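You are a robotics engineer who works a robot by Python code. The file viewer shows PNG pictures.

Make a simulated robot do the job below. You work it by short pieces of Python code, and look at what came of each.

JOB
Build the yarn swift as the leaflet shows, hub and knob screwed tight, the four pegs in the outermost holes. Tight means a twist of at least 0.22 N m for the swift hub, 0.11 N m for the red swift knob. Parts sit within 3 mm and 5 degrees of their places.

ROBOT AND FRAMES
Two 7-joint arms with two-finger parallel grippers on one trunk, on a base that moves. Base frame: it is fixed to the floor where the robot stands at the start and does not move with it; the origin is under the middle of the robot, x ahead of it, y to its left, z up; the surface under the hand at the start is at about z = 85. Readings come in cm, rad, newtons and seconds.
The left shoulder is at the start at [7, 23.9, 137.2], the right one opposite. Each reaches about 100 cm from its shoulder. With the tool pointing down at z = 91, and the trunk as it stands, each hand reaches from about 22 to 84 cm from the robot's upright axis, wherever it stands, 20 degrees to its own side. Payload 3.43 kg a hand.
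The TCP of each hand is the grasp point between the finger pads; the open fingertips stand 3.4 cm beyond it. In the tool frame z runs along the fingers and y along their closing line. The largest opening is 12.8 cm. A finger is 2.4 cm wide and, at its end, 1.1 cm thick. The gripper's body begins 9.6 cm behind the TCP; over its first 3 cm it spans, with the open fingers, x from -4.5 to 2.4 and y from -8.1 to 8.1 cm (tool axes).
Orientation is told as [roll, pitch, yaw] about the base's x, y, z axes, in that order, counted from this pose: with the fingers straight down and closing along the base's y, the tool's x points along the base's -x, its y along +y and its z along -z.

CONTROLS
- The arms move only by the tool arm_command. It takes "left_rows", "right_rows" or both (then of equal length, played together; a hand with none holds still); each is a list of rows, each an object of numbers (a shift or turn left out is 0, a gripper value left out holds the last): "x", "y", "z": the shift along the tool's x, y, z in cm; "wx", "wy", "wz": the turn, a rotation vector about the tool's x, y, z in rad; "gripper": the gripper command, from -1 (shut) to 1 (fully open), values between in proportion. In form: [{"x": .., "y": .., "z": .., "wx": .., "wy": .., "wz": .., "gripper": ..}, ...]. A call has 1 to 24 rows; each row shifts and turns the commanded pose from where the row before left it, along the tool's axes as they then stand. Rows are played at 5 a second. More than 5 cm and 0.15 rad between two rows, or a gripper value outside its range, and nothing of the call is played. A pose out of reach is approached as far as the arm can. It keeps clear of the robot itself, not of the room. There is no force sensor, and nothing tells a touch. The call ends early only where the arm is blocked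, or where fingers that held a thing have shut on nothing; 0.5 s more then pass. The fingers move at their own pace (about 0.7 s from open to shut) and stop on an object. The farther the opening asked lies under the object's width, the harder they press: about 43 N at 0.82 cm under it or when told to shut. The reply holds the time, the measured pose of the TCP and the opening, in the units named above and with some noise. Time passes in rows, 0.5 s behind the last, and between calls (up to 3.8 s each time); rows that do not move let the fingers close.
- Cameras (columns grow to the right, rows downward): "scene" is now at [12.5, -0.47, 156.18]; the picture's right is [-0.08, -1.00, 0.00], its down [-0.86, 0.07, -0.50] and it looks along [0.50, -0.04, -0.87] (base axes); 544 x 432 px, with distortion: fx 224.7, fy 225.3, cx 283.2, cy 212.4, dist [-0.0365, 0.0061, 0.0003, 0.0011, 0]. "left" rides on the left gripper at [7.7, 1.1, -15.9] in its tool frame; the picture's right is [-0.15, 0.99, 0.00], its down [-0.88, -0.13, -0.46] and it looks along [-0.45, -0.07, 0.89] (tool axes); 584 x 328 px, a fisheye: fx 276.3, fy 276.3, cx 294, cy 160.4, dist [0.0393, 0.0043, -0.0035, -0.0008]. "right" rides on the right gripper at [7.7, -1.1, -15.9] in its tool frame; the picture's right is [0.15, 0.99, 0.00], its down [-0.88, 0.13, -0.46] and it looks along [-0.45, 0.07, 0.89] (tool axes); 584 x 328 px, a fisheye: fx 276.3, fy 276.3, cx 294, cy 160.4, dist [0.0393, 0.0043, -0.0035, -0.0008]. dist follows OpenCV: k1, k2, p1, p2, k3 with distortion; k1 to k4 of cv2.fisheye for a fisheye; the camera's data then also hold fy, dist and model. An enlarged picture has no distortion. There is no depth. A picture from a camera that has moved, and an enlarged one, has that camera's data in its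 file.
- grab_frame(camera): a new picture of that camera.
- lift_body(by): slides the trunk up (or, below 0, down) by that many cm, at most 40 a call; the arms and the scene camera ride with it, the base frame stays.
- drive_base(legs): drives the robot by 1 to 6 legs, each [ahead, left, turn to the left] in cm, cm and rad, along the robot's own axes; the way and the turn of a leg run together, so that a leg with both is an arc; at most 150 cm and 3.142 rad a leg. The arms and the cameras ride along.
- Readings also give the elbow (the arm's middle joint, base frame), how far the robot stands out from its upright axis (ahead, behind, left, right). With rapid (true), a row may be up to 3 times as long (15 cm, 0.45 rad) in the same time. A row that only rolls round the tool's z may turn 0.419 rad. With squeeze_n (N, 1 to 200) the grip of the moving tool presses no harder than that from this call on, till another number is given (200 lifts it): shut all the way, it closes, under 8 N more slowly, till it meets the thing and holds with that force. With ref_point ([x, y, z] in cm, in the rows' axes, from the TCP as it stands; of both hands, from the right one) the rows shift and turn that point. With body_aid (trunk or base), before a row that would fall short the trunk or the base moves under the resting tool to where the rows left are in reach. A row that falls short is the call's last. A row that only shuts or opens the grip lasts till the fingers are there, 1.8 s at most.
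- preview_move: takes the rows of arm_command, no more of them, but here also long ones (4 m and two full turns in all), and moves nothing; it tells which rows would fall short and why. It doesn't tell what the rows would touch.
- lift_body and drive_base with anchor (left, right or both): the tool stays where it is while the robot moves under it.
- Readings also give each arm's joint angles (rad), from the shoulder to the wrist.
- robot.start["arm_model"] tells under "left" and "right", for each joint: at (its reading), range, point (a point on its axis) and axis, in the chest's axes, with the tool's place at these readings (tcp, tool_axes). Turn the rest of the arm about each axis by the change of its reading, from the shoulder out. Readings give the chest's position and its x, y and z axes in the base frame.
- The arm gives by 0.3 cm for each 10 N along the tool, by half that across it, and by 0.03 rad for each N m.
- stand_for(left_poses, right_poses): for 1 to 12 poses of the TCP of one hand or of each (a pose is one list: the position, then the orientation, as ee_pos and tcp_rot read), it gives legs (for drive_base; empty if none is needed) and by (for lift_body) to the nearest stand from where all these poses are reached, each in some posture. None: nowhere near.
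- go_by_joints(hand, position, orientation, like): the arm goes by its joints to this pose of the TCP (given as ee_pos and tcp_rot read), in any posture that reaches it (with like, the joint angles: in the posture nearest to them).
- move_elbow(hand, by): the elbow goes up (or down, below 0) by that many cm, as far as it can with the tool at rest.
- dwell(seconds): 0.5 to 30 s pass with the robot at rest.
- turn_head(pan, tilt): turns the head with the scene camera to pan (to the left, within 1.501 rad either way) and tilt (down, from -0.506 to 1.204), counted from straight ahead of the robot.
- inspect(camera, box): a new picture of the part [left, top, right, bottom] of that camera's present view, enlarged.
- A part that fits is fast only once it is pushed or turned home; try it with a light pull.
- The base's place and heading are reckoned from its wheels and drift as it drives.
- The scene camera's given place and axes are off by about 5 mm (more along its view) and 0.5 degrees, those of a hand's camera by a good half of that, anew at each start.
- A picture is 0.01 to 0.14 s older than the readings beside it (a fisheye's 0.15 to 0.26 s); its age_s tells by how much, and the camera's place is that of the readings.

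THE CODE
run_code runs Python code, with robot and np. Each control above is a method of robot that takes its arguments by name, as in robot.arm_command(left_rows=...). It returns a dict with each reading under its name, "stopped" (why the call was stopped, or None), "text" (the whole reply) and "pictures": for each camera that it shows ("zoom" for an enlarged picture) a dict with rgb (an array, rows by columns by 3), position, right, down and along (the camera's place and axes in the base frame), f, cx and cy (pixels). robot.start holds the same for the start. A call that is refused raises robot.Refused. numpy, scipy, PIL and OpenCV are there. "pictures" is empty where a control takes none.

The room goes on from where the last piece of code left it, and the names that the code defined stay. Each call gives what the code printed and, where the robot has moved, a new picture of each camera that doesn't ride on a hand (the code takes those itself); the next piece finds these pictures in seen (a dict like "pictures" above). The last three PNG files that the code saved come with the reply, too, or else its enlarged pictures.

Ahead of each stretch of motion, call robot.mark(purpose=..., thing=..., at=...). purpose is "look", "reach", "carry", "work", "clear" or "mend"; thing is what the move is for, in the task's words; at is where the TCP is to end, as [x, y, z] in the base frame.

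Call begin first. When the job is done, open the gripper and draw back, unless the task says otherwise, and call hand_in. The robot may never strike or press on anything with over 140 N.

Request:
begin()

```text
The code runs in /workdir/runs/start0.
time_s: 0.0
left_ee_pos: [62.87, 35.71, 110.79]
left_tcp_rot: [0.0, 0.0, 0.0]
left_opening: 12.81
left_joint angles: [1.0, 0.761, -0.723, 1.67, 1.171, -2.002, 0.644]
left_elbow: [35.4, 52.07, 121.67]
right_ee_pos: [49.34, -16.76, 118.55]
right_tcp_rot: [0.001, 0.001, 0.001]
right_opening: 12.79
right_joint angles: [1.599, 0.716, -1.445, 2.154, -1.477, 1.679, -1.698]
right_elbow: [41.16, -49.78, 138.69]
trunk travel left (down, up): [-85.2, 8.8]
robot x, y, heading: [-0.05, 0.21, -0.004]
stands out: [68.6, 29.9, 60.8, 56.8]
chest position: [0.62, 0.08, 137.13]
chest axes: [[1.0, 0.0, -0.0042], [0.0, 1.0, -0.0004], [0.0042, 0.0004, 1.0]]
head pan, tilt: [-0.079, 1.044]
at 0 s; pictures: scene
```

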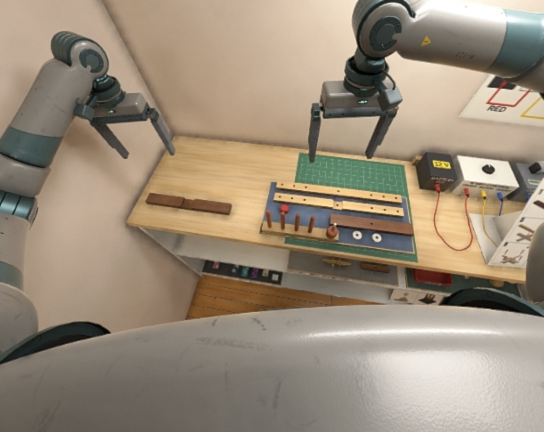

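```python
print(robot.start.keys())
print(robot.start['text'])
print(robot.start['arm_model'])
from PIL import Image
def save(p,name):
    Image.fromarray(np.asarray(p['rgb']).astype('uint8')).save(name)
r=robot.inspect(camera='scene',box=[250,150,430,270]); z1=r['pictures']['zoom']; save(z1,'a.png')
print({k:v for k,v in z1.items() if k!='rgb'}, z1['rgb'].shape)
r=robot.inspect(camera='scene',box=[440,160,544,290]); save(r['pictures']['zoom'],'b.png')
r=robot.inspect(camera='scene',box=[130,160,250,250]); z2=r['pictures']['zoom'];save(z2,'c.png')
```

```text
dict_keys(['stopped', 'text', 'time_s', 'left_ee_pos', 'left_tcp_rot', 'left_opening', 'left_joint angles', 'left_elbow', 'right_ee_pos', 'right_tcp_rot', 'right_opening', 'right_joint angles', 'right_elbow', 'trunk travel left (down, up)', 'robot x, y, heading', 'stands out', 'chest position', 'chest axes', 'head pan, tilt', 'pictures', 'arm_model'])
time_s: 0.0
left_ee_pos: [62.87, 35.71, 110.79]
left_tcp_rot: [0.0, 0.0, 0.0]
left_opening: 12.81
left_joint angles: [1.0, 0.761, -0.723, 1.67, 1.171, -2.002, 0.644]
left_elbow: [35.4, 52.07, 121.67]
right_ee_pos: [49.34, -16.76, 118.55]
right_tcp_rot: [0.001, 0.001, 0.001]
right_opening: 12.79
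right_joint angles: [1.599, 0.716, -1.445, 2.154, -1.477, 1.679, -1.698]
right_elbow: [41.16, -49.78, 138.69]
trunk travel left (down, up): [-85.2, 8.8]
robot x, y, heading: [-0.05, 0.21, -0.004]
stands out: [68.6, 29.9, 60.8, 56.8]
chest position: [0.62, 0.08, 137.13]
chest axes: [[1.0, 0.0, -0.0042], [0.0, 1.0, -0.0004], [0.0042, 0.0004, 1.0]]
head pan, tilt: [-0.079, 1.044]
{'left': {'at': [0.99972, 0.76166, -0.72344, 1.67045, 1.17112, -2.00259, 0.64403], 'range': [[-1.15192, 2.96706], [-0.40143, 2.56563], [-2.56563, 2.56563], [0.03491, 2.51327], [-2.86234, 2.86234], [-2.00713, 2.00713], [-3.00197, 3.00197]], 'point': [[6.43, 16.27, 0.07], [6.43, 23.89, 0.07], [14.27, 32.76, -4.92], [35.15, 51.89, -15.3], [45.18, 48.11, -11.88], [61.73, 35.62, -2.18], [61.77, 35.62, -7.68]], 'axis': [[0.0, -1.0, -0.0004], [0.5371, -0.0004, 0.8435], [-0.6105, -0.6903, 0.3884], [0.0809, -0.5421, -0.8364], [-0.7233, 0.5455, -0.4235], [-0.6003, -0.7998, -0.0049], [-0.0073, -0.0006, 1.0]], 'slides': [False, False, False, False, False, False, False], 'tcp': [61.91, 35.64, -25.78], 'tool_axes': [[-1.0, -0.0002, -0.0073], [-0.0002, 1.0, 0.0006], [0.0073, 0.0006, -1.0]]}, 'right': {'at': [1.59959, 0.71506, -1.44601, 2.15286, -1.47637, 1.67831, -1.69733], 'range': [[-1.15192, 2.96706], [-0.40143, 2.56563], [-2.56563, 2.56563], [0.03491, 2.51327], [-2.86234, 2.86234], [-2.00713, 2.00713], [-3.00197, 3.00197]], 'point': [[6.43, -16.39, 0.06], [6.43, -24.0, 0.05], [16.13, -32.43, 0.37], [40.87, -49.64, 1.58], [45.43, -39.46, 3.08], [48.28, -16.89, 5.57], [48.32, -16.89, 0.07]], 'axis': [[0.0, -1.0, -0.0004], [0.0329, 0.0004, -0.9995], [0.7547, -0.6556, 0.0246], [-0.1142, -0.0944, 0.989], [0.1247, 0.9862, 0.1086], [-0.992, 0.1263, -0.0073], [0.0074, 0.0004, -1.0]], 'slides': [False, False, False, False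, False, False, False], 'tcp': [48.46, -16.88, -18.03], 'tool_axes': [[-1.0, 0.0, -0.0074], [0.0, 1.0, 0.0004], [0.0074, 0.0004, -1.0]]}}
{'position': array([ 12.5 ,  -0.47, 156.18]), 'right': array([-7.850e-02, -9.969e-01,  7.000e-04]), 'down': array([-0.8635,  0.0676, -0.4998]), 'along': array([ 0.4982, -0.0399, -0.8661]), 'f': 670.0, 'cx': 99.3, 'cy': 224.9, 'age_s': 0.052} (435, 544, 3)
at 0 s; pictures: a.png, b.png, c.png
```

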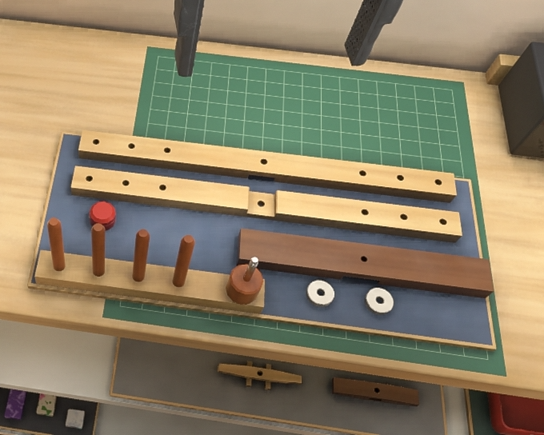

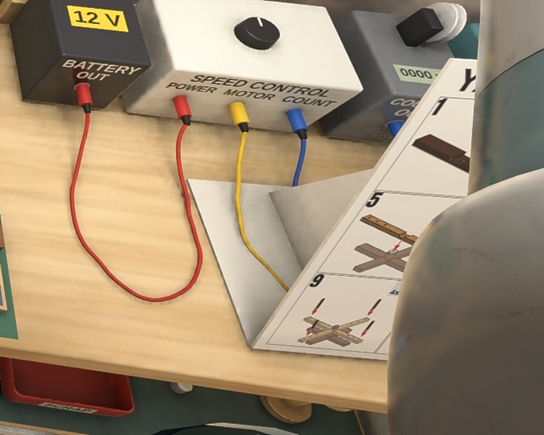

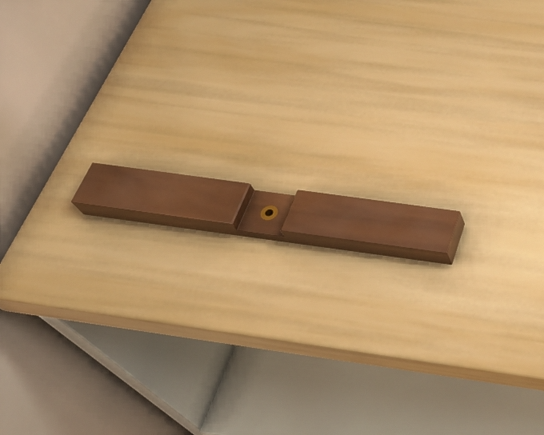

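```python
r=robot.grab_frame(camera='right'); save(r['pictures']['right'],'a.png'); pr0=r['pictures']['right']
print({k:v for k,v in pr0.items() if k!='rgb'})
r=robot.grab_frame(camera='left'); save(r['pictures']['left'],'b.png'); pl0=r['pictures']['left']
r=robot.grab_frame(camera='scene'); ps0=r['pictures']['scene'];
Image.fromarray(ps0['rgb']).resize((1088,864),Image.LANCZOS).save('c.png')
print({k:v for k,v in ps0.items() if k!='rgb'})
```

```text
{'position': array([ 41.82, -17.87, 134.53]), 'right': array([-1.478e-01,  9.890e-01, -5.000e-04]), 'down': array([0.8807, 0.1318, 0.455 ]), 'along': array([ 0.45  ,  0.0668, -0.8905]), 'f': 276.3, 'cx': 294.0, 'cy': 160.4, 'fy': 276.3, 'dist': array([ 0.0393,  0.0043, -0.0035, -0.0008]), 'model': 'fisheye', 'age_s': 0.22}
{'position': array([ 12.5 ,  -0.47, 156.18]), 'right': array([-7.850e-02, -9.969e-01,  7.000e-04]), 'down': array([-0.8635,  0.0676, -0.4998]), 'along': array([ 0.4982, -0.0399, -0.8661]), 'f': 224.7, 'cx': 283.2, 'cy': 212.4, 'fy': 225.3, 'dist': array([-0.0365,  0.0061,  0.0003,  0.0011,  0.    ]), 'model': 'radial', 'age_s': 0.052}
at 0 s; pictures: a.png, b.png, c.png
```

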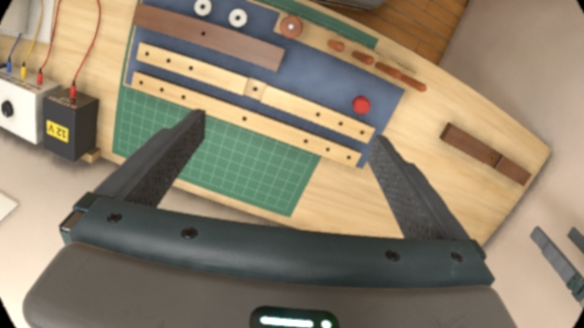

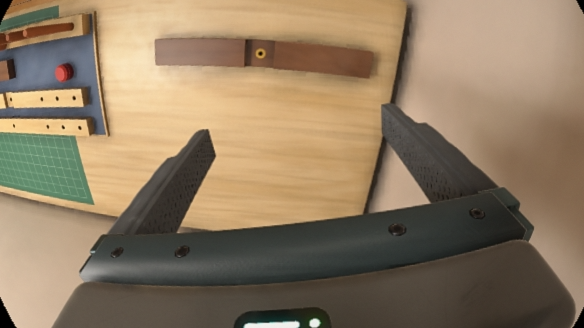

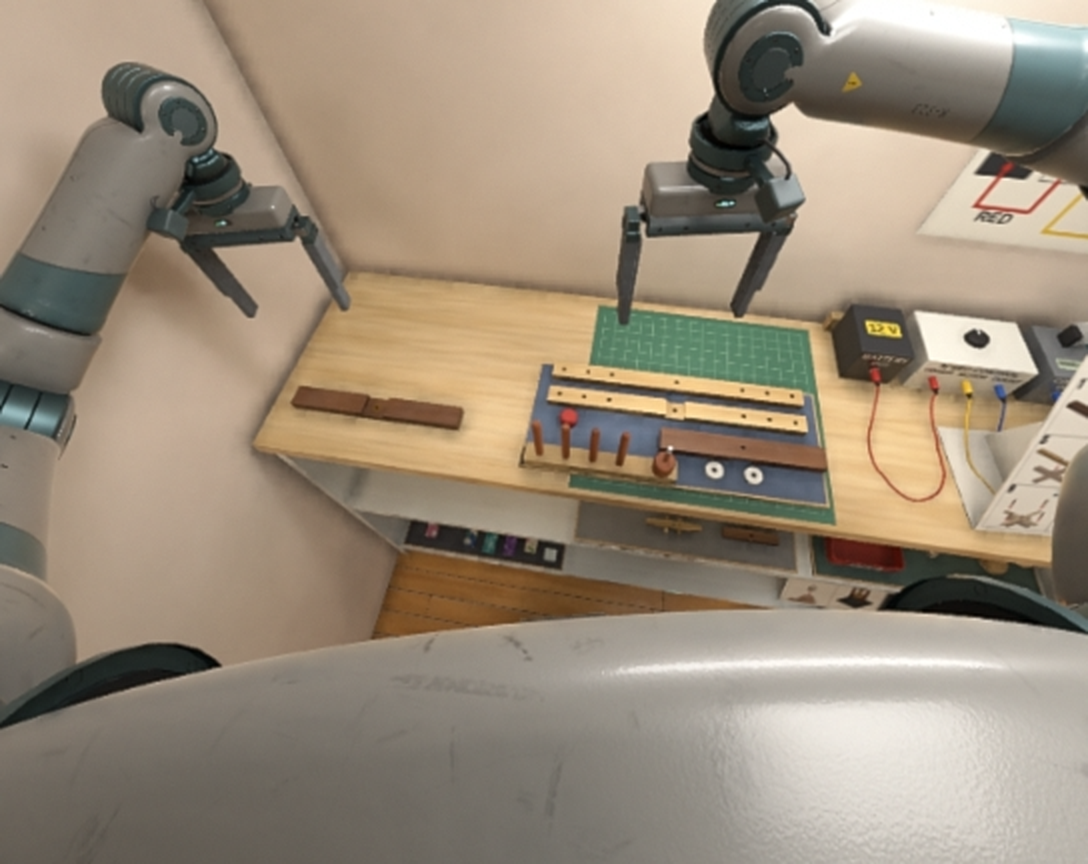

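```python
robot.mark(purpose='look',thing='leaflet',at=[49.34,-16.76,118.55])
r=robot.turn_head(pan=-0.85,tilt=0.75)
print(r['text'])
print({k:v for k,v in r['pictures']['scene'].items() if k!='rgb'} if r['pictures'] else None)
```

```text
time_s: 1.5
left_ee_pos: [62.88, 35.71, 110.76]
left_tcp_rot: [0.0, 0.0, 0.0]
left_opening: 12.81
left_joint angles: [1.0, 0.761, -0.724, 1.669, 1.171, -2.002, 0.644]
left_elbow: [35.4, 52.07, 121.67]
right_ee_pos: [49.37, -16.81, 118.57]
right_tcp_rot: [-0.001, 0.001, 0.001]
right_opening: 12.79
right_joint angles: [1.6, 0.716, -1.445, 2.152, -1.475, 1.679, -1.7]
right_elbow: [41.16, -49.78, 138.69]
trunk travel left (down, up): [-85.2, 8.8]
robot x, y, heading: [-0.05, 0.21, -0.004]
stands out: [68.7, 29.9, 60.8, 56.8]
chest position: [0.62, 0.08, 137.13]
chest axes: [[1.0, 0.0, -0.0042], [0.0, 1.0, -0.0004], [0.0042, 0.0004, 1.0]]
head pan, tilt: [-0.85, 0.75]
None
at 2 s; pictures: scene
```

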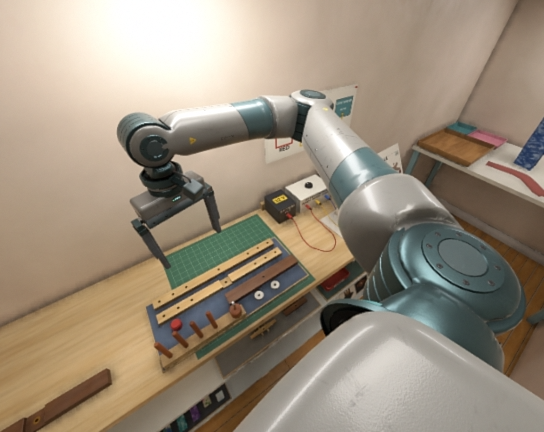

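```python
import cv2
from scipy.spatial.transform import Rotation as Rot
np.set_printoptions(precision=3,suppress=True,linewidth=150)
def ray(p,u,v):
    K=np.array([[p['f'],0,p['cx']],[0,p.get('fy',p['f']),p['cy']],[0,0,1.]])
    pt=np.array([[[u,v]]],float)
    m=p.get('model')
    if m=='fisheye': x,y=cv2.fisheye.undistortPoints(pt,K,np.array(p['dist'],float))[0,0]
    elif m=='radial': x,y=cv2.undistortPointsIter(pt,K,np.array(p['dist'],float),None,None,(3,50,1e-9))[0,0]
    else: x,y=(u-p['cx'])/K[0,0],(v-p['cy'])/K[1,1]
    d=x*np.array(p['right'])+y*np.array(p['down'])+np.array(p['along'])
    return np.array(p['position'],float),d/np.linalg.norm(d)
def onz(p,u,v,z):
    o,d=ray(p,u,v); return o+d*(z-o[2])/d[2]
def proj(p,X):
    X=np.atleast_2d(np.array(X,float))-p['position']
    c=np.stack([X@p['right'],X@p['down'],X@p['along']],1)
    K=np.array([[p['f'],0,p['cx']],[0,p.get('fy',p['f']),p['cy']],[0,0,1.]])
    m=p.get('model')
    if m=='fisheye': return cv2.fisheye.projectPoints(c[None],np.zeros(3),np.zeros(3),K,np.array(p['dist'],float))[0][0]
    return cv2.projectPoints(c,np.zeros(3),np.zeros(3),K,np.array(p['dist'],float) if m=='radial' else None)[0][:,0]
def tri(obs):
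    A=np.zeros((3,3));b=np.zeros(3);rs=[]
    for p,u,v in obs:
        o,d=ray(p,u,v);M=np.eye(3)-np.outer(d,d);A+=M;b+=M@o;rs.append((o,M))
    X=np.linalg.solve(A,b)
    return X,[round(float(np.linalg.norm(M@(X-o))),3) for o,M in rs]
for n,(u,v) in dict(fl=(127,223),bl=(174,136),fr=(525,279),br=(412,160),leaf=(487,264),leafb=(468,213)).items(): print(n,onz(ps0,u,v,85))
ps1=seen['scene'];print({k:v for k,v in ps1.items() if k!='rgb'})
print('base0',onz(z2,269,212,86),onz(z2,83,183,87),onz(z2,459,231,87))
for n,(u,v,z) in dict(armA=(264,161,87),armAl=(96,142,87),armAr=(438,182,87),armB=(261,203,86.5),armBl=(89,179,87),armBr=(443,222,87),base1=(364,259,88),w1=(321,292,86),w2=(380,300,86),knob=(102,212,88),hub=(245,280,90)).items(): print(n,onz(z1,u,v,z))
r=robot.inspect(camera='scene',box=[330,130,420,210]); save(r['pictures']['zoom'],'a.png')
```

```text
fl [53.473 53.076 85.   ]
bl [97.959 43.439 85.   ]
fr [ 22.745 -79.435  85.   ]
br [ 74.939 -60.796  85.   ]
leaf [ 28.6   -69.381  85.   ]
leafb [ 47.826 -72.43   85.   ]
{'position': array([ 11.3 ,  -6.35, 158.46]), 'right': array([-0.751, -0.66 ,  0.003]), 'down': array([-0.454,  0.512, -0.729]), 'along': array([ 0.48 , -0.549, -0.684]), 'f': 224.7, 'cx': 283.2, 'cy': 212.4, 'fy': 225.3, 'dist': array([-0.036,  0.006,  0.   ,  0.001,  0.   ]), 'model': 'radial', 'age_s': 0.034}
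base0 [59.369 31.121 86.   ] [62.825 46.578 87.   ] [55.642 15.01  87.   ]
armA [ 59.952 -25.107  87.   ]
armAl [64.577 -4.199 87.   ]
armAr [ 55.133 -45.956  87.   ]
armB [ 54.121 -23.656  86.5  ]
armBl [58.951 -2.899 87.   ]
armBr [ 49.484 -44.657  87.   ]
base1 [ 44.877 -33.388  88.   ]
w1 [ 42.057 -28.284  86.   ]
w2 [ 40.556 -34.727  86.   ]
knob [53.458 -4.07  88.   ]
hub [ 42.423 -18.793  90.   ]
at 2 s; pictures: a.png
```

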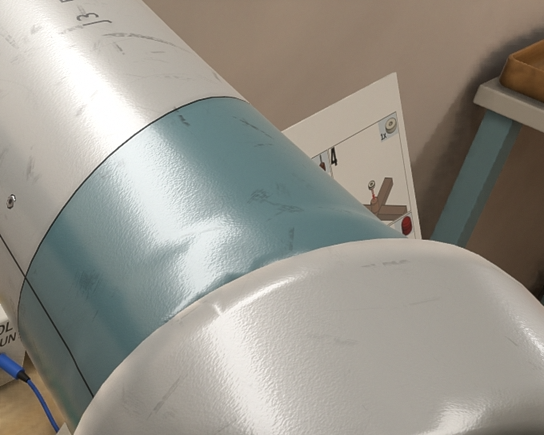

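```python
th=-0.227
U=np.array([np.cos(th),np.sin(th),0]);V=np.array([-np.sin(th),np.cos(th),0])
def uv(X): return np.array([X@U,X@V,X[2]])
for n,(u,v,z) in dict(f1=(201,276,0),f2=(186,319,0),fl=(127,223,85),bl=(174,136,85),fr=(525,279,85),br=(412,160,85)).items(): print(n,onz(ps0,u,v,z),uv(onz(ps0,u,v,z)))
for z in (85,100,120,140):
    print(z,uv(onz(ps0,104,3,z)),uv(onz(ps0,160,112,z)))
zz=r['pictures']['zoom']
for z in (100,105,110,115): print('tr',onz(zz,397,72,z),uv(onz(zz,397,72,z)))
print(uv(np.array(robot.start['left_elbow'])))
r=robot.inspect(camera='left',box=[140,0,400,130]); zl=r['pictures']['zoom'];save(zl,'a.png')
r=robot.inspect(camera='right',box=[110,0,290,140]); zr1=r['pictures']['zoom'];save(zr1,'b.png')
r=robot.inspect(camera='right',box=[260,0,440,180]); zr2=r['pictures']['zoom'];save(zr2,'c.png')
```

```text
f1 [56.081 53.311  0.   ] [42.644 64.565  0.   ]
f2 [29.159 60.349  0.   ] [14.829 65.363  0.   ]
fl [53.473 53.076 85.   ] [40.156 63.749 85.   ]
bl [97.959 43.439 85.   ] [85.67  64.371 85.   ]
fr [ 22.745 -79.435  85.   ] [ 40.038 -72.278  85.   ]
br [ 74.939 -60.796  85.   ] [ 86.699 -42.371  85.   ]
85 [238.42  195.043  85.   ] [101.435  78.592  85.   ]
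100 [190.766 154.437 100.   ] [ 82.648  62.526 100.   ]
120 [127.227 100.296 120.   ] [ 57.599  41.105 120.   ]
140 [ 63.688  46.155 140.   ] [ 32.55   19.685 140.   ]
tr [  41.235 -141.319  100.   ] [  71.982 -128.413  100.   ]
tr [  38.675 -129.775  105.   ] [  66.89  -117.742  105.   ]
tr [  36.115 -118.232  110.   ] [  61.797 -107.071  110.   ]
tr [  33.554 -106.688  115.   ] [ 56.704 -96.399 115.   ]
[ 22.773  58.701 121.67 ]
at 2 s; pictures: a.png, b.png, c.png
```

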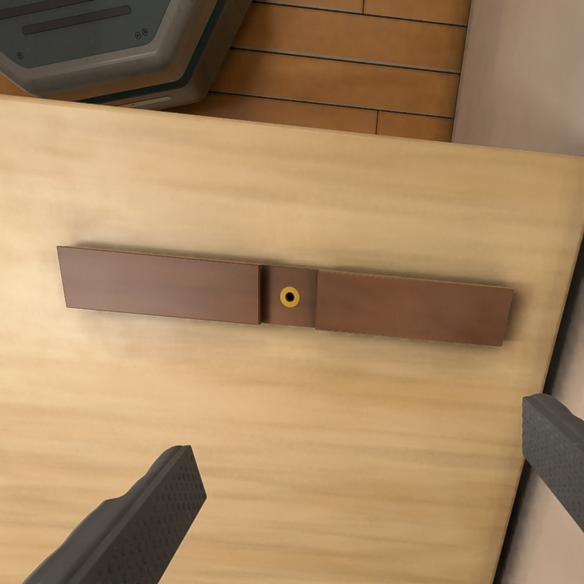

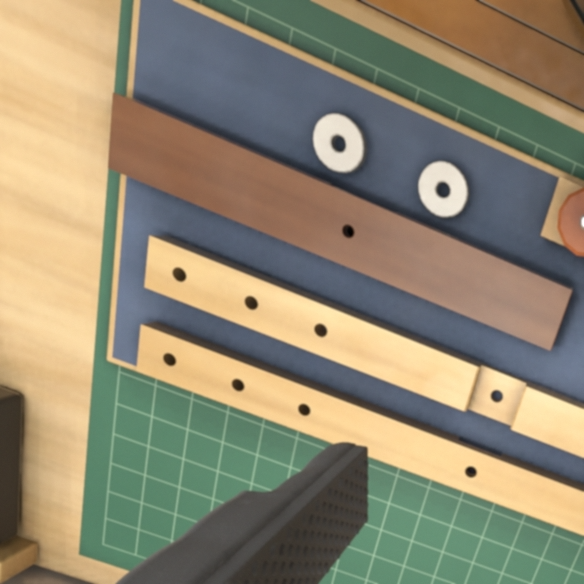

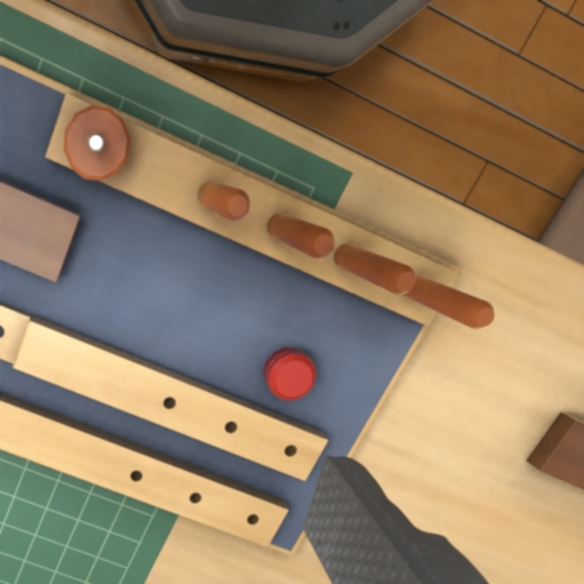

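```python
print('wall floor from left cam',uv(onz(zl,466,10,0)),uv(onz(zl,452,140,0)))
print('bench left edge',uv(onz(zl,583,222,85)),uv(onz(zl,497,583,85)),'front',uv(onz(zl,0,97,85)),uv(onz(zl,583,157,85)))
print('insert',tri([(zl,290,297),(z2,269,212)]))
print('base1 hole',tri([(zr1,348,231),(z1,364,259)]))
print('armB hole',tri([(zr1,497,396),(z1,261,203)]))
print('armA hole',tri([(zr1,471,471),(z1,264,161)]))
print('w1',tri([(zr1,442,189),(z1,321,292)]))
print('w2',tri([(zr1,338,143),(z1,380,300)]))
print('hub top',tri([(zr2,96,142),(z1,254.5,260.5)]))
print('knob top',tri([(zr2,292,376),(z1,102,211)]))
BL=onz(ps0,487,264,85);B2=onz(ps0,525,267.5,85);print(BL,B2,(B2-BL)/np.linalg.norm(B2-BL))
for z in (100,105,110,115,120):print('left edge',z,onz(ps0,543,180,z))
img=Image.fromarray(ps1['rgb']).resize((1088,864),Image.LANCZOS)
from PIL import ImageDraw
d=ImageDraw.Draw(img)
C=np.array([BL,[12,-104,85],[30,-112,113],[42,-75,113]])
for a,c in ((0,'red'),(0.35,'green'),(0.5,'blue'),(0.65,'black')):
    P=proj(ps1,Rot.from_rotvec([0,0,a]).apply(C))*2
    d.polygon([tuple(x) for x in P],outline=c)
img.save('a.png')
r=robot.preview_move(left_rows=[{'x':5,'y':5,'z':15}]);print(r['text'])
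```

```text
wall floor from left cam [ 5.142 65.991  0.   ] [25.054 66.721  0.   ]
bench left edge [42.778 64.502 85.   ] [74.096 64.868 85.   ] front [38.866 24.827 85.   ] [39.    63.412 85.   ]
insert (array([58.405, 31.297, 86.624]), [0.703, 0.703])
base1 hole (array([ 44.051, -32.342,  89.815]), [0.165, 0.165])
armB hole (array([ 52.539, -22.794,  89.134]), [0.017, 0.017])
armA hole (array([ 57.49 , -23.91 ,  90.525]), [0.073, 0.073])
w1 (array([ 41.072, -27.213,  88.426]), [0.113, 0.113])
w2 (array([ 39.624, -33.328,  88.43 ]), [0.203, 0.203])
hub top (array([ 41.579, -18.335,  96.429]), [0.03, 0.03])
knob top (array([52.773, -4.187, 89.019]), [0.243, 0.243])
[ 28.6   -69.381  85.   ] [ 26.31  -81.756  85.   ] [-0.182 -0.983  0.   ]
left edge 100 [ 50.42  -89.058 100.   ]
left edge 105 [ 47.045 -81.174 105.   ]
left edge 110 [ 43.67  -73.289 110.   ]
left edge 115 [ 40.295 -65.405 115.   ]
left edge 120 [ 36.92  -57.521 120.   ]
every row is in reach
at 2 s; pictures: scene, a.png
```

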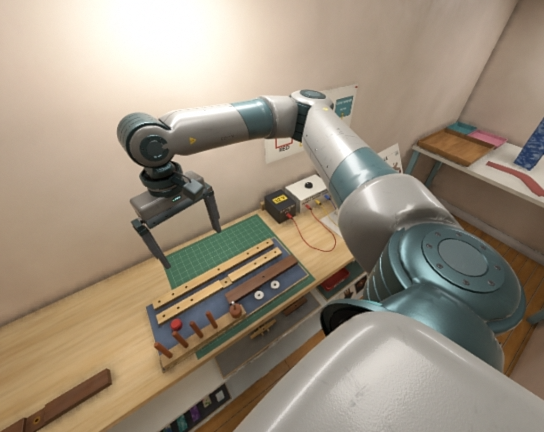

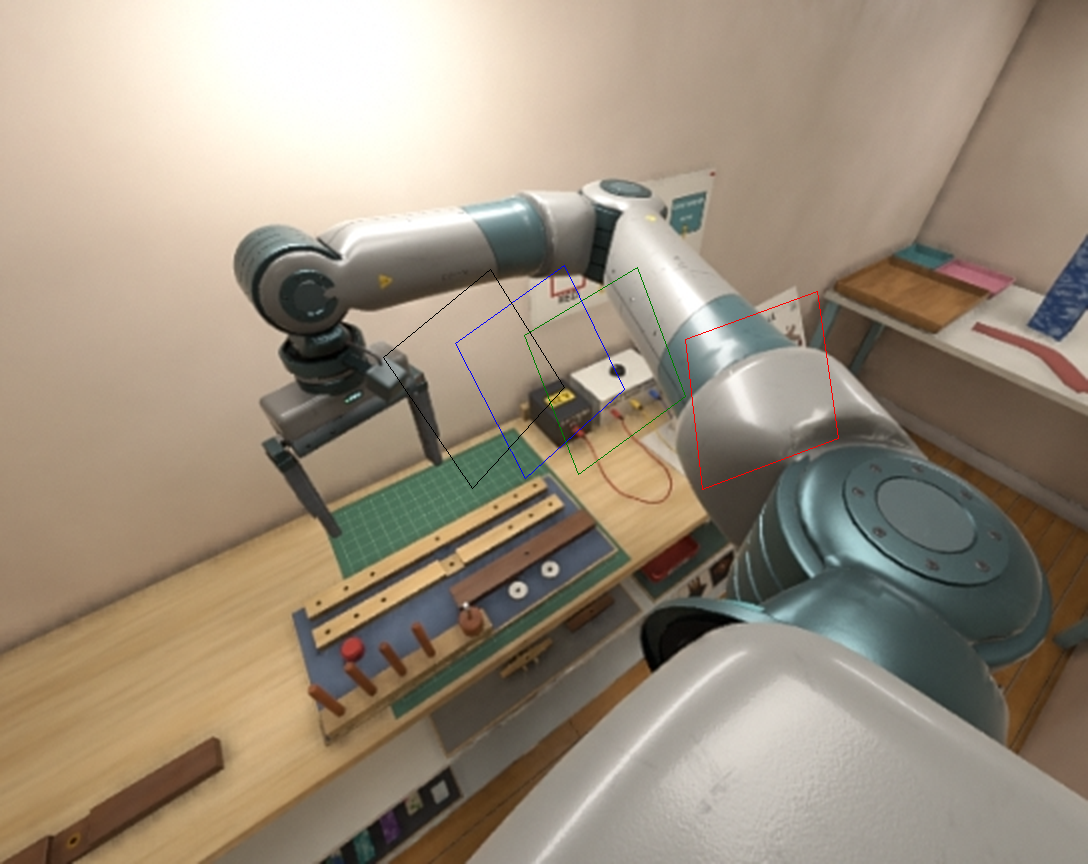

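```python
p=Rot.from_rotvec([0,0,-0.45]).apply([49.34,-16.76,118.55])
robot.mark(purpose='look',thing='leaflet',at=[float(x) for x in p])
r=robot.drive_base(legs=[[0,0,-0.45]]);print(r['text']);last=r
ps2=robot.grab_frame(camera='scene')['pictures']['scene']
r=robot.inspect(camera='scene',box=[225,130,335,245]); save(r['pictures']['zoom'],'a.png')
```

```text
time_s: 3.4
left_ee_pos: [72.21, 4.64, 110.75]
left_tcp_rot: [-0.002, 0.001, -0.454]
left_opening: 12.81
left_joint angles: [1.0, 0.761, -0.724, 1.669, 1.171, -2.004, 0.644]
left_elbow: [54.62, 31.02, 121.8]
right_ee_pos: [37.33, -36.68, 118.73]
right_tcp_rot: [-0.003, 0.001, -0.453]
right_opening: 12.79
right_joint angles: [1.6, 0.714, -1.445, 2.152, -1.475, 1.679, -1.698]
right_elbow: [15.31, -62.52, 138.63]
trunk travel left (down, up): [-85.2, 8.8]
robot x, y, heading: [-0.13, -0.19, -0.453]
stands out: [68.7, 29.9, 60.9, 56.7]
chest position: [0.69, -0.1, 137.18]
chest axes: [[0.8986, -0.4388, -0.0042], [0.4388, 0.8986, -0.0011], [0.0042, -0.0009, 1.0]]
head pan, tilt: [-0.85, 0.75]
at 3 s; pictures: scene, a.png
```

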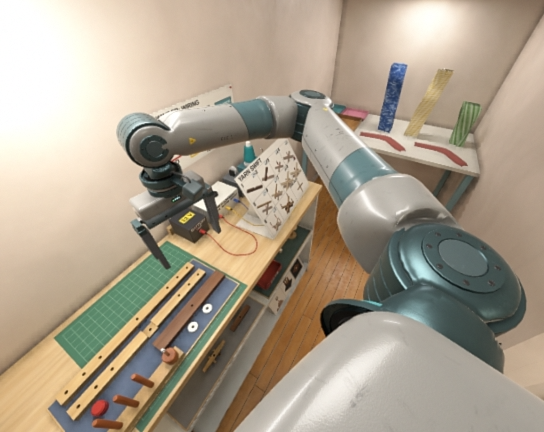

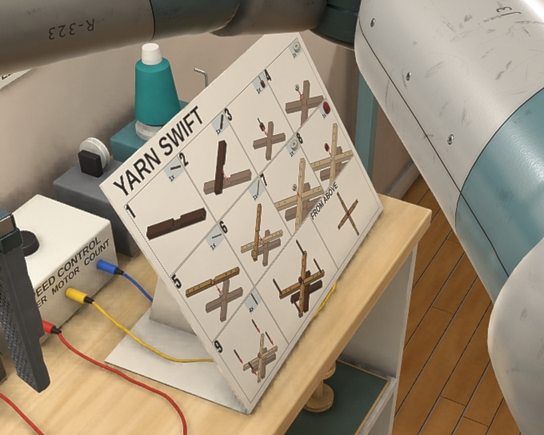

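```python
zL=r['pictures']['zoom']
# corners of leaflet in zL: TL, TR, BR, BL
src=np.array([[99,183],[291,13],[383,211],[248,414]],np.float32)
W,H=1800,1300
Hm=cv2.getPerspectiveTransform(np.array([[0,0],[W,0],[W,H],[0,H]],np.float32),src)
def KR(p): return np.array([[p['f'],0,p['cx']],[0,p['f'],p['cy']],[0,0,1.]])@np.array([p['right'],p['down'],p['along']])
acc=np.zeros((H,W,3));wt=np.zeros((H,W,1))
for x0 in (230,250,268):
  for y0 in (135,160,185,205):
    z=robot.inspect(camera='scene',box=[x0,y0,x0+46,y0+37])['pictures']['zoom']
    M=KR(z)@np.linalg.inv(KR(zL))@Hm
    im=cv2.warpPerspective(z['rgb'].astype(np.float32),M,(W,H),flags=cv2.INTER_CUBIC|cv2.WARP_INVERSE_MAP)
    m=cv2.warpPerspective(np.pad(np.ones(np.array(z['rgb'].shape[:2])-8,np.float32),4),M,(W,H),flags=cv2.INTER_NEAREST|cv2.WARP_INVERSE_MAP)[...,None]
    acc+=im*m;wt+=m
print(z['f'],z['rgb'].shape)
L=np.clip(acc/np.maximum(wt,1),0,255).astype('uint8')
Image.fromarray(L).save('a.png')
```

```text
2642.5 (435, 544, 3)
at 3 s; pictures: a.png
```

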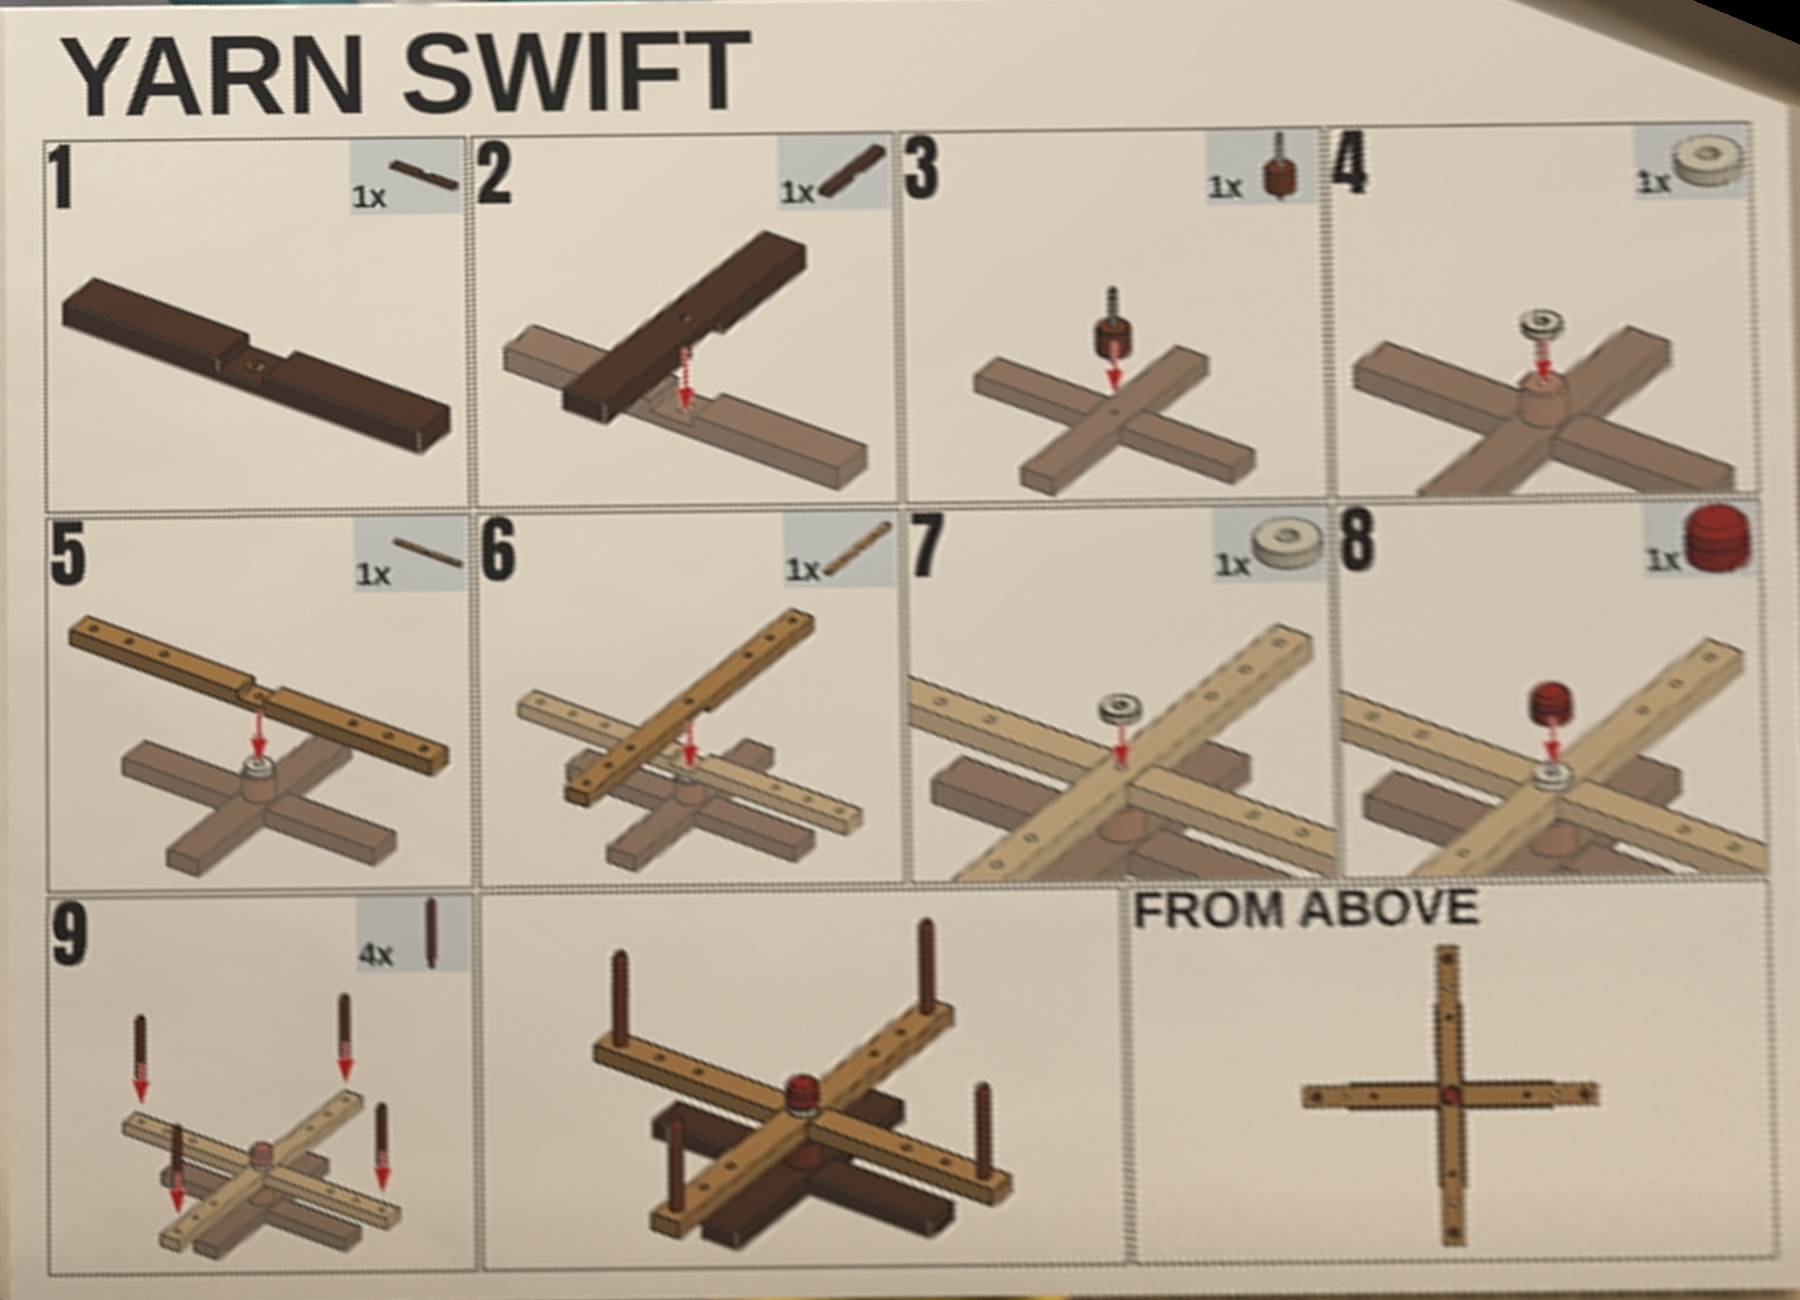

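```python
from scipy.optimize import least_squares
R0=np.diag([-1.,1,-1])
def Rm(rpy): return Rot.from_euler('xyz',rpy).as_matrix()@R0
def rpy(R): return Rot.from_matrix(R@R0.T).as_euler('xyz')
def Rz(a): return Rot.from_rotvec([0,0,a]).as_matrix()
def Rv(v): return Rot.from_rotvec(v).as_matrix()
AM=robot.start['arm_model']
def fk(h,q):
    m=AM[h];R=np.eye(3);t=np.zeros(3);pts=[]
    for i in range(7):
        a=np.array(m['axis'][i]);a/=np.linalg.norm(a);p=np.array(m['point'][i])
        pts.append(R@p+t)
        Ri=Rv(a*(q[i]-m['at'][i]));t=R@(p-Ri@p)+t;R=R@Ri
    return R@np.array(m['tcp'])+t,R@np.array(m['tool_axes']).T,np.array(pts)
def ik(h,P,R,q0,chest,elb=None,w=0.02):
    cp,cR=chest;Pl=cR.T@(P-cp);Rl=cR.T@R;rg=np.array(AM[h]['range']);q0=np.clip(q0,rg[:,0]+.01,rg[:,1]-.01)
    def f(q):
        p,Rq,pts=fk(h,q)
        e=[p-Pl,30*Rot.from_matrix(Rq@Rl.T).as_rotvec(),w*(q-q0)]
        if elb is not None: e.append(0.01*(cR@pts[3]+cp-elb))
        return np.concatenate(e)
    s=least_squares(f,q0,bounds=(rg[:,0],rg[:,1]))
    p,Rq,pts=fk(h,s.x)
    return s.x,np.linalg.norm(s.fun[:6]),pts@cR.T+cp
def chest_of(r): return np.array(r['chest position']),np.array(r['chest axes']).T
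def W(u,v,z): return U*u+V*v+np.array([0,0,z])
def RB(yaw,pitch=0): return Rz(th+yaw)@Rv([0,pitch,0])@R0
cp,cR=chest_of(last)
for h in('left','right'):
    p,R,pts=fk(h,last[h+'_joint angles']);print(cR@p+cp,last[h+'_ee_pos'],rpy(cR@R))
ch=(W(0.7,15,137.1),Rz(th))
# left holding pose: fingers forward, camera on top
RL=RB(np.pi,np.pi/2-0.12);print(RL)
for q0 in ([-0.7,0.3,0,2.0,0,0,0],[-0.7,0.3,0,2.0,1.2,0,2],[-0.7,0.3,0,2.0,0,0,-2],[-0.7,0.3,0,2.0,2.5,0,2]):
    q,e,pts=ik('left',W(36,39.2,86.8),RL,np.array(q0,float),ch);print(q,round(e,3),uv(pts[3]))
q=np.array(last['right_joint angles'])
for P,R in [(W(50,-21.6,92),RB(-np.pi/2)),(W(50,43.7,89),RB(0)),(W(50,39.2,89),RB(0)),(W(44.6,-8.5,93),RB(1.0)),(W(50,39.2,92),RB(1.0))]:
    q,e,pts=ik('right',P,R,q,ch);print(q,round(e,3),uv(pts[3]))
print('armB holes',[uv(tri(o)[0]) for o in ([(zr1,179,274),(z1,443,222)],[(zr2,290,451),(z1,89,179)])])
print('armB ends',uv(onz(zr1,147,261,90.2)),uv(onz(zr2,318,460,90.2)))
print('base1',[uv(onz(zr1,*p,90)) for p in [(113,93),(108,170),(572,289),(553,350)]])
print('base0',[uv(onz(zl,*p,87.4)) for p in [(57,247),(66,307),(514,290),(503,347),(258,264),(259,324),(318,270),(315,329)]])
save(robot.grab_frame(camera='left')['pictures']['left'],'a.png');save(robot.grab_frame(camera='right')['pictures']['right'],'b.png')
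```

```text
[ 71.851   4.795 111.075] [72.21, 4.64, 110.75] [ 0.    -0.001 -0.454]
[ 36.776 -36.48  119.018] [37.33, -36.68, 118.73] [-0.    -0.003 -0.453]
[[ 0.117 -0.225  0.967]
 [-0.027 -0.974 -0.223]
 [ 0.993  0.    -0.12 ]]
[-0.643  0.404 -0.39   1.987 -1.806 -0.552 -1.147] 0.0 [-14.228  54.592 103.373]
[-0.697  0.239 -0.215  1.986  1.083  0.352  2.168] 0.0 [-17.11   48.362 102.998]
[-0.719 -0.071  0.073  1.987 -0.51   0.207 -2.658] 0.0 [-18.436  36.124 102.765]
[-0.699 -0.211  0.204  1.987  2.098 -0.332  0.955] 0.0 [-17.338  30.599 102.854]
[ 1.093  1.067 -1.56   1.926 -1.936  1.278 -0.659] 0.0 [ 28.078 -44.946 126.438]
[ 1.045 -0.401 -1.571  0.936 -2.082  1.44  -1.774] 0.789 [ 40.208  10.754 118.144]
[ 1.049 -0.298 -1.575  1.086 -2.08   1.477 -1.731] 0.0 [ 41.86    6.724 117.348]
[ 1.216  0.866 -1.766  2.155 -2.028  1.326 -2.773] 0.0 [ 35.255 -39.562 126.166]
[ 1.168 -0.291 -1.671  1.145 -1.928  1.435 -2.661] 0.0 [ 43.96    6.416 121.291]
armB holes [array([ 56.224, -30.607,  89.96 ]), array([56.941, 10.143, 88.56 ])]
armB ends [ 56.103 -32.047  90.2  ] [56.308 11.334 90.2  ]
base1 [array([ 48.265, -34.598,  90.   ]), array([ 52.117, -34.617,  90.   ]), array([48.327, -8.099, 90.   ]), array([52.078, -7.959, 90.   ])]
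base0 [array([47.298, 28.168, 87.4  ]), array([51.16 , 28.112, 87.4  ]), array([47.459, 59.898, 87.4  ]), array([51.378, 59.952, 87.4  ]), array([47.247, 41.854, 87.4  ]), array([51.208, 41.909, 87.4  ]), array([47.29 , 46.015, 87.4  ]), array([51.227, 45.987, 87.4  ])]
at 3 s; pictures: a.png, b.png
```

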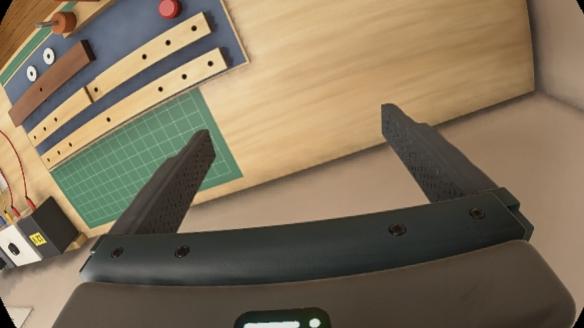

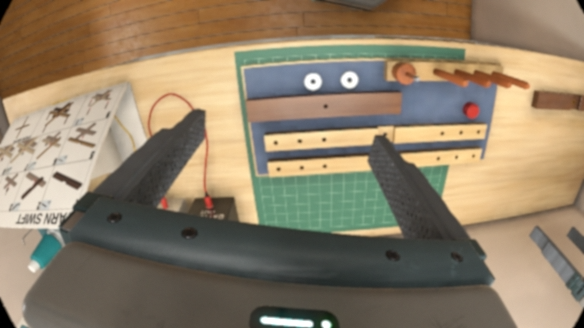

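```python
def look(cam,X,w=98,base=None):
    p=base if base is not None else robot.grab_frame(camera=cam)['pictures'][cam]
    u,v=proj(p,X)[0];Hh,Ww=p['rgb'].shape[:2]
    h=w*(0.8 if cam=='scene' else 1)
    x0=np.clip(u-w/2,0,Ww-w);y0=np.clip(v-h/2,0,Hh-h)
    r=robot.inspect(camera=cam,box=[int(x0),int(y0),int(x0+w),int(y0+h)])
    z=r['pictures']['zoom'];z['cam']=cam
    return z
def mosaic(ps,name,cols=3):
    ims=[p['rgb'] if isinstance(p,dict) else p for p in ps]
    h=max(i.shape[0] for i in ims);w=max(i.shape[1] for i in ims);cols=min(cols,len(ims))
    M=np.zeros((h*((len(ims)+cols-1)//cols),w*cols,3),'uint8')
    for k,i in enumerate(ims): M[k//cols*h:k//cols*h+i.shape[0],k%cols*w:k%cols*w+i.shape[1]]=i
    Image.fromarray(M).save(name)
r=robot.grab_frame(camera='left');print(r.keys(),r['text'])
S1={}
for cam,n in (('scene','a'),('left','b'),('right','c')):
    S1[cam]=[look(cam,W(*x),w=(90 if cam=='scene' else 130)) for x in [(57,7,88),(52,-10,89),(53,-25,88)]]
    mosaic(S1[cam],n+'.png');print([z['f'] for z in S1[cam]])
```

```text
dict_keys(['stopped', 'text', 'taken', 'pictures']) taken
[1229.2, 1273.5, 1309.8]
[855.6, 496.1, 515.6]
[770.7, 1003.3, 1164.6]
at 3 s; pictures: a.png, b.png, c.png
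```

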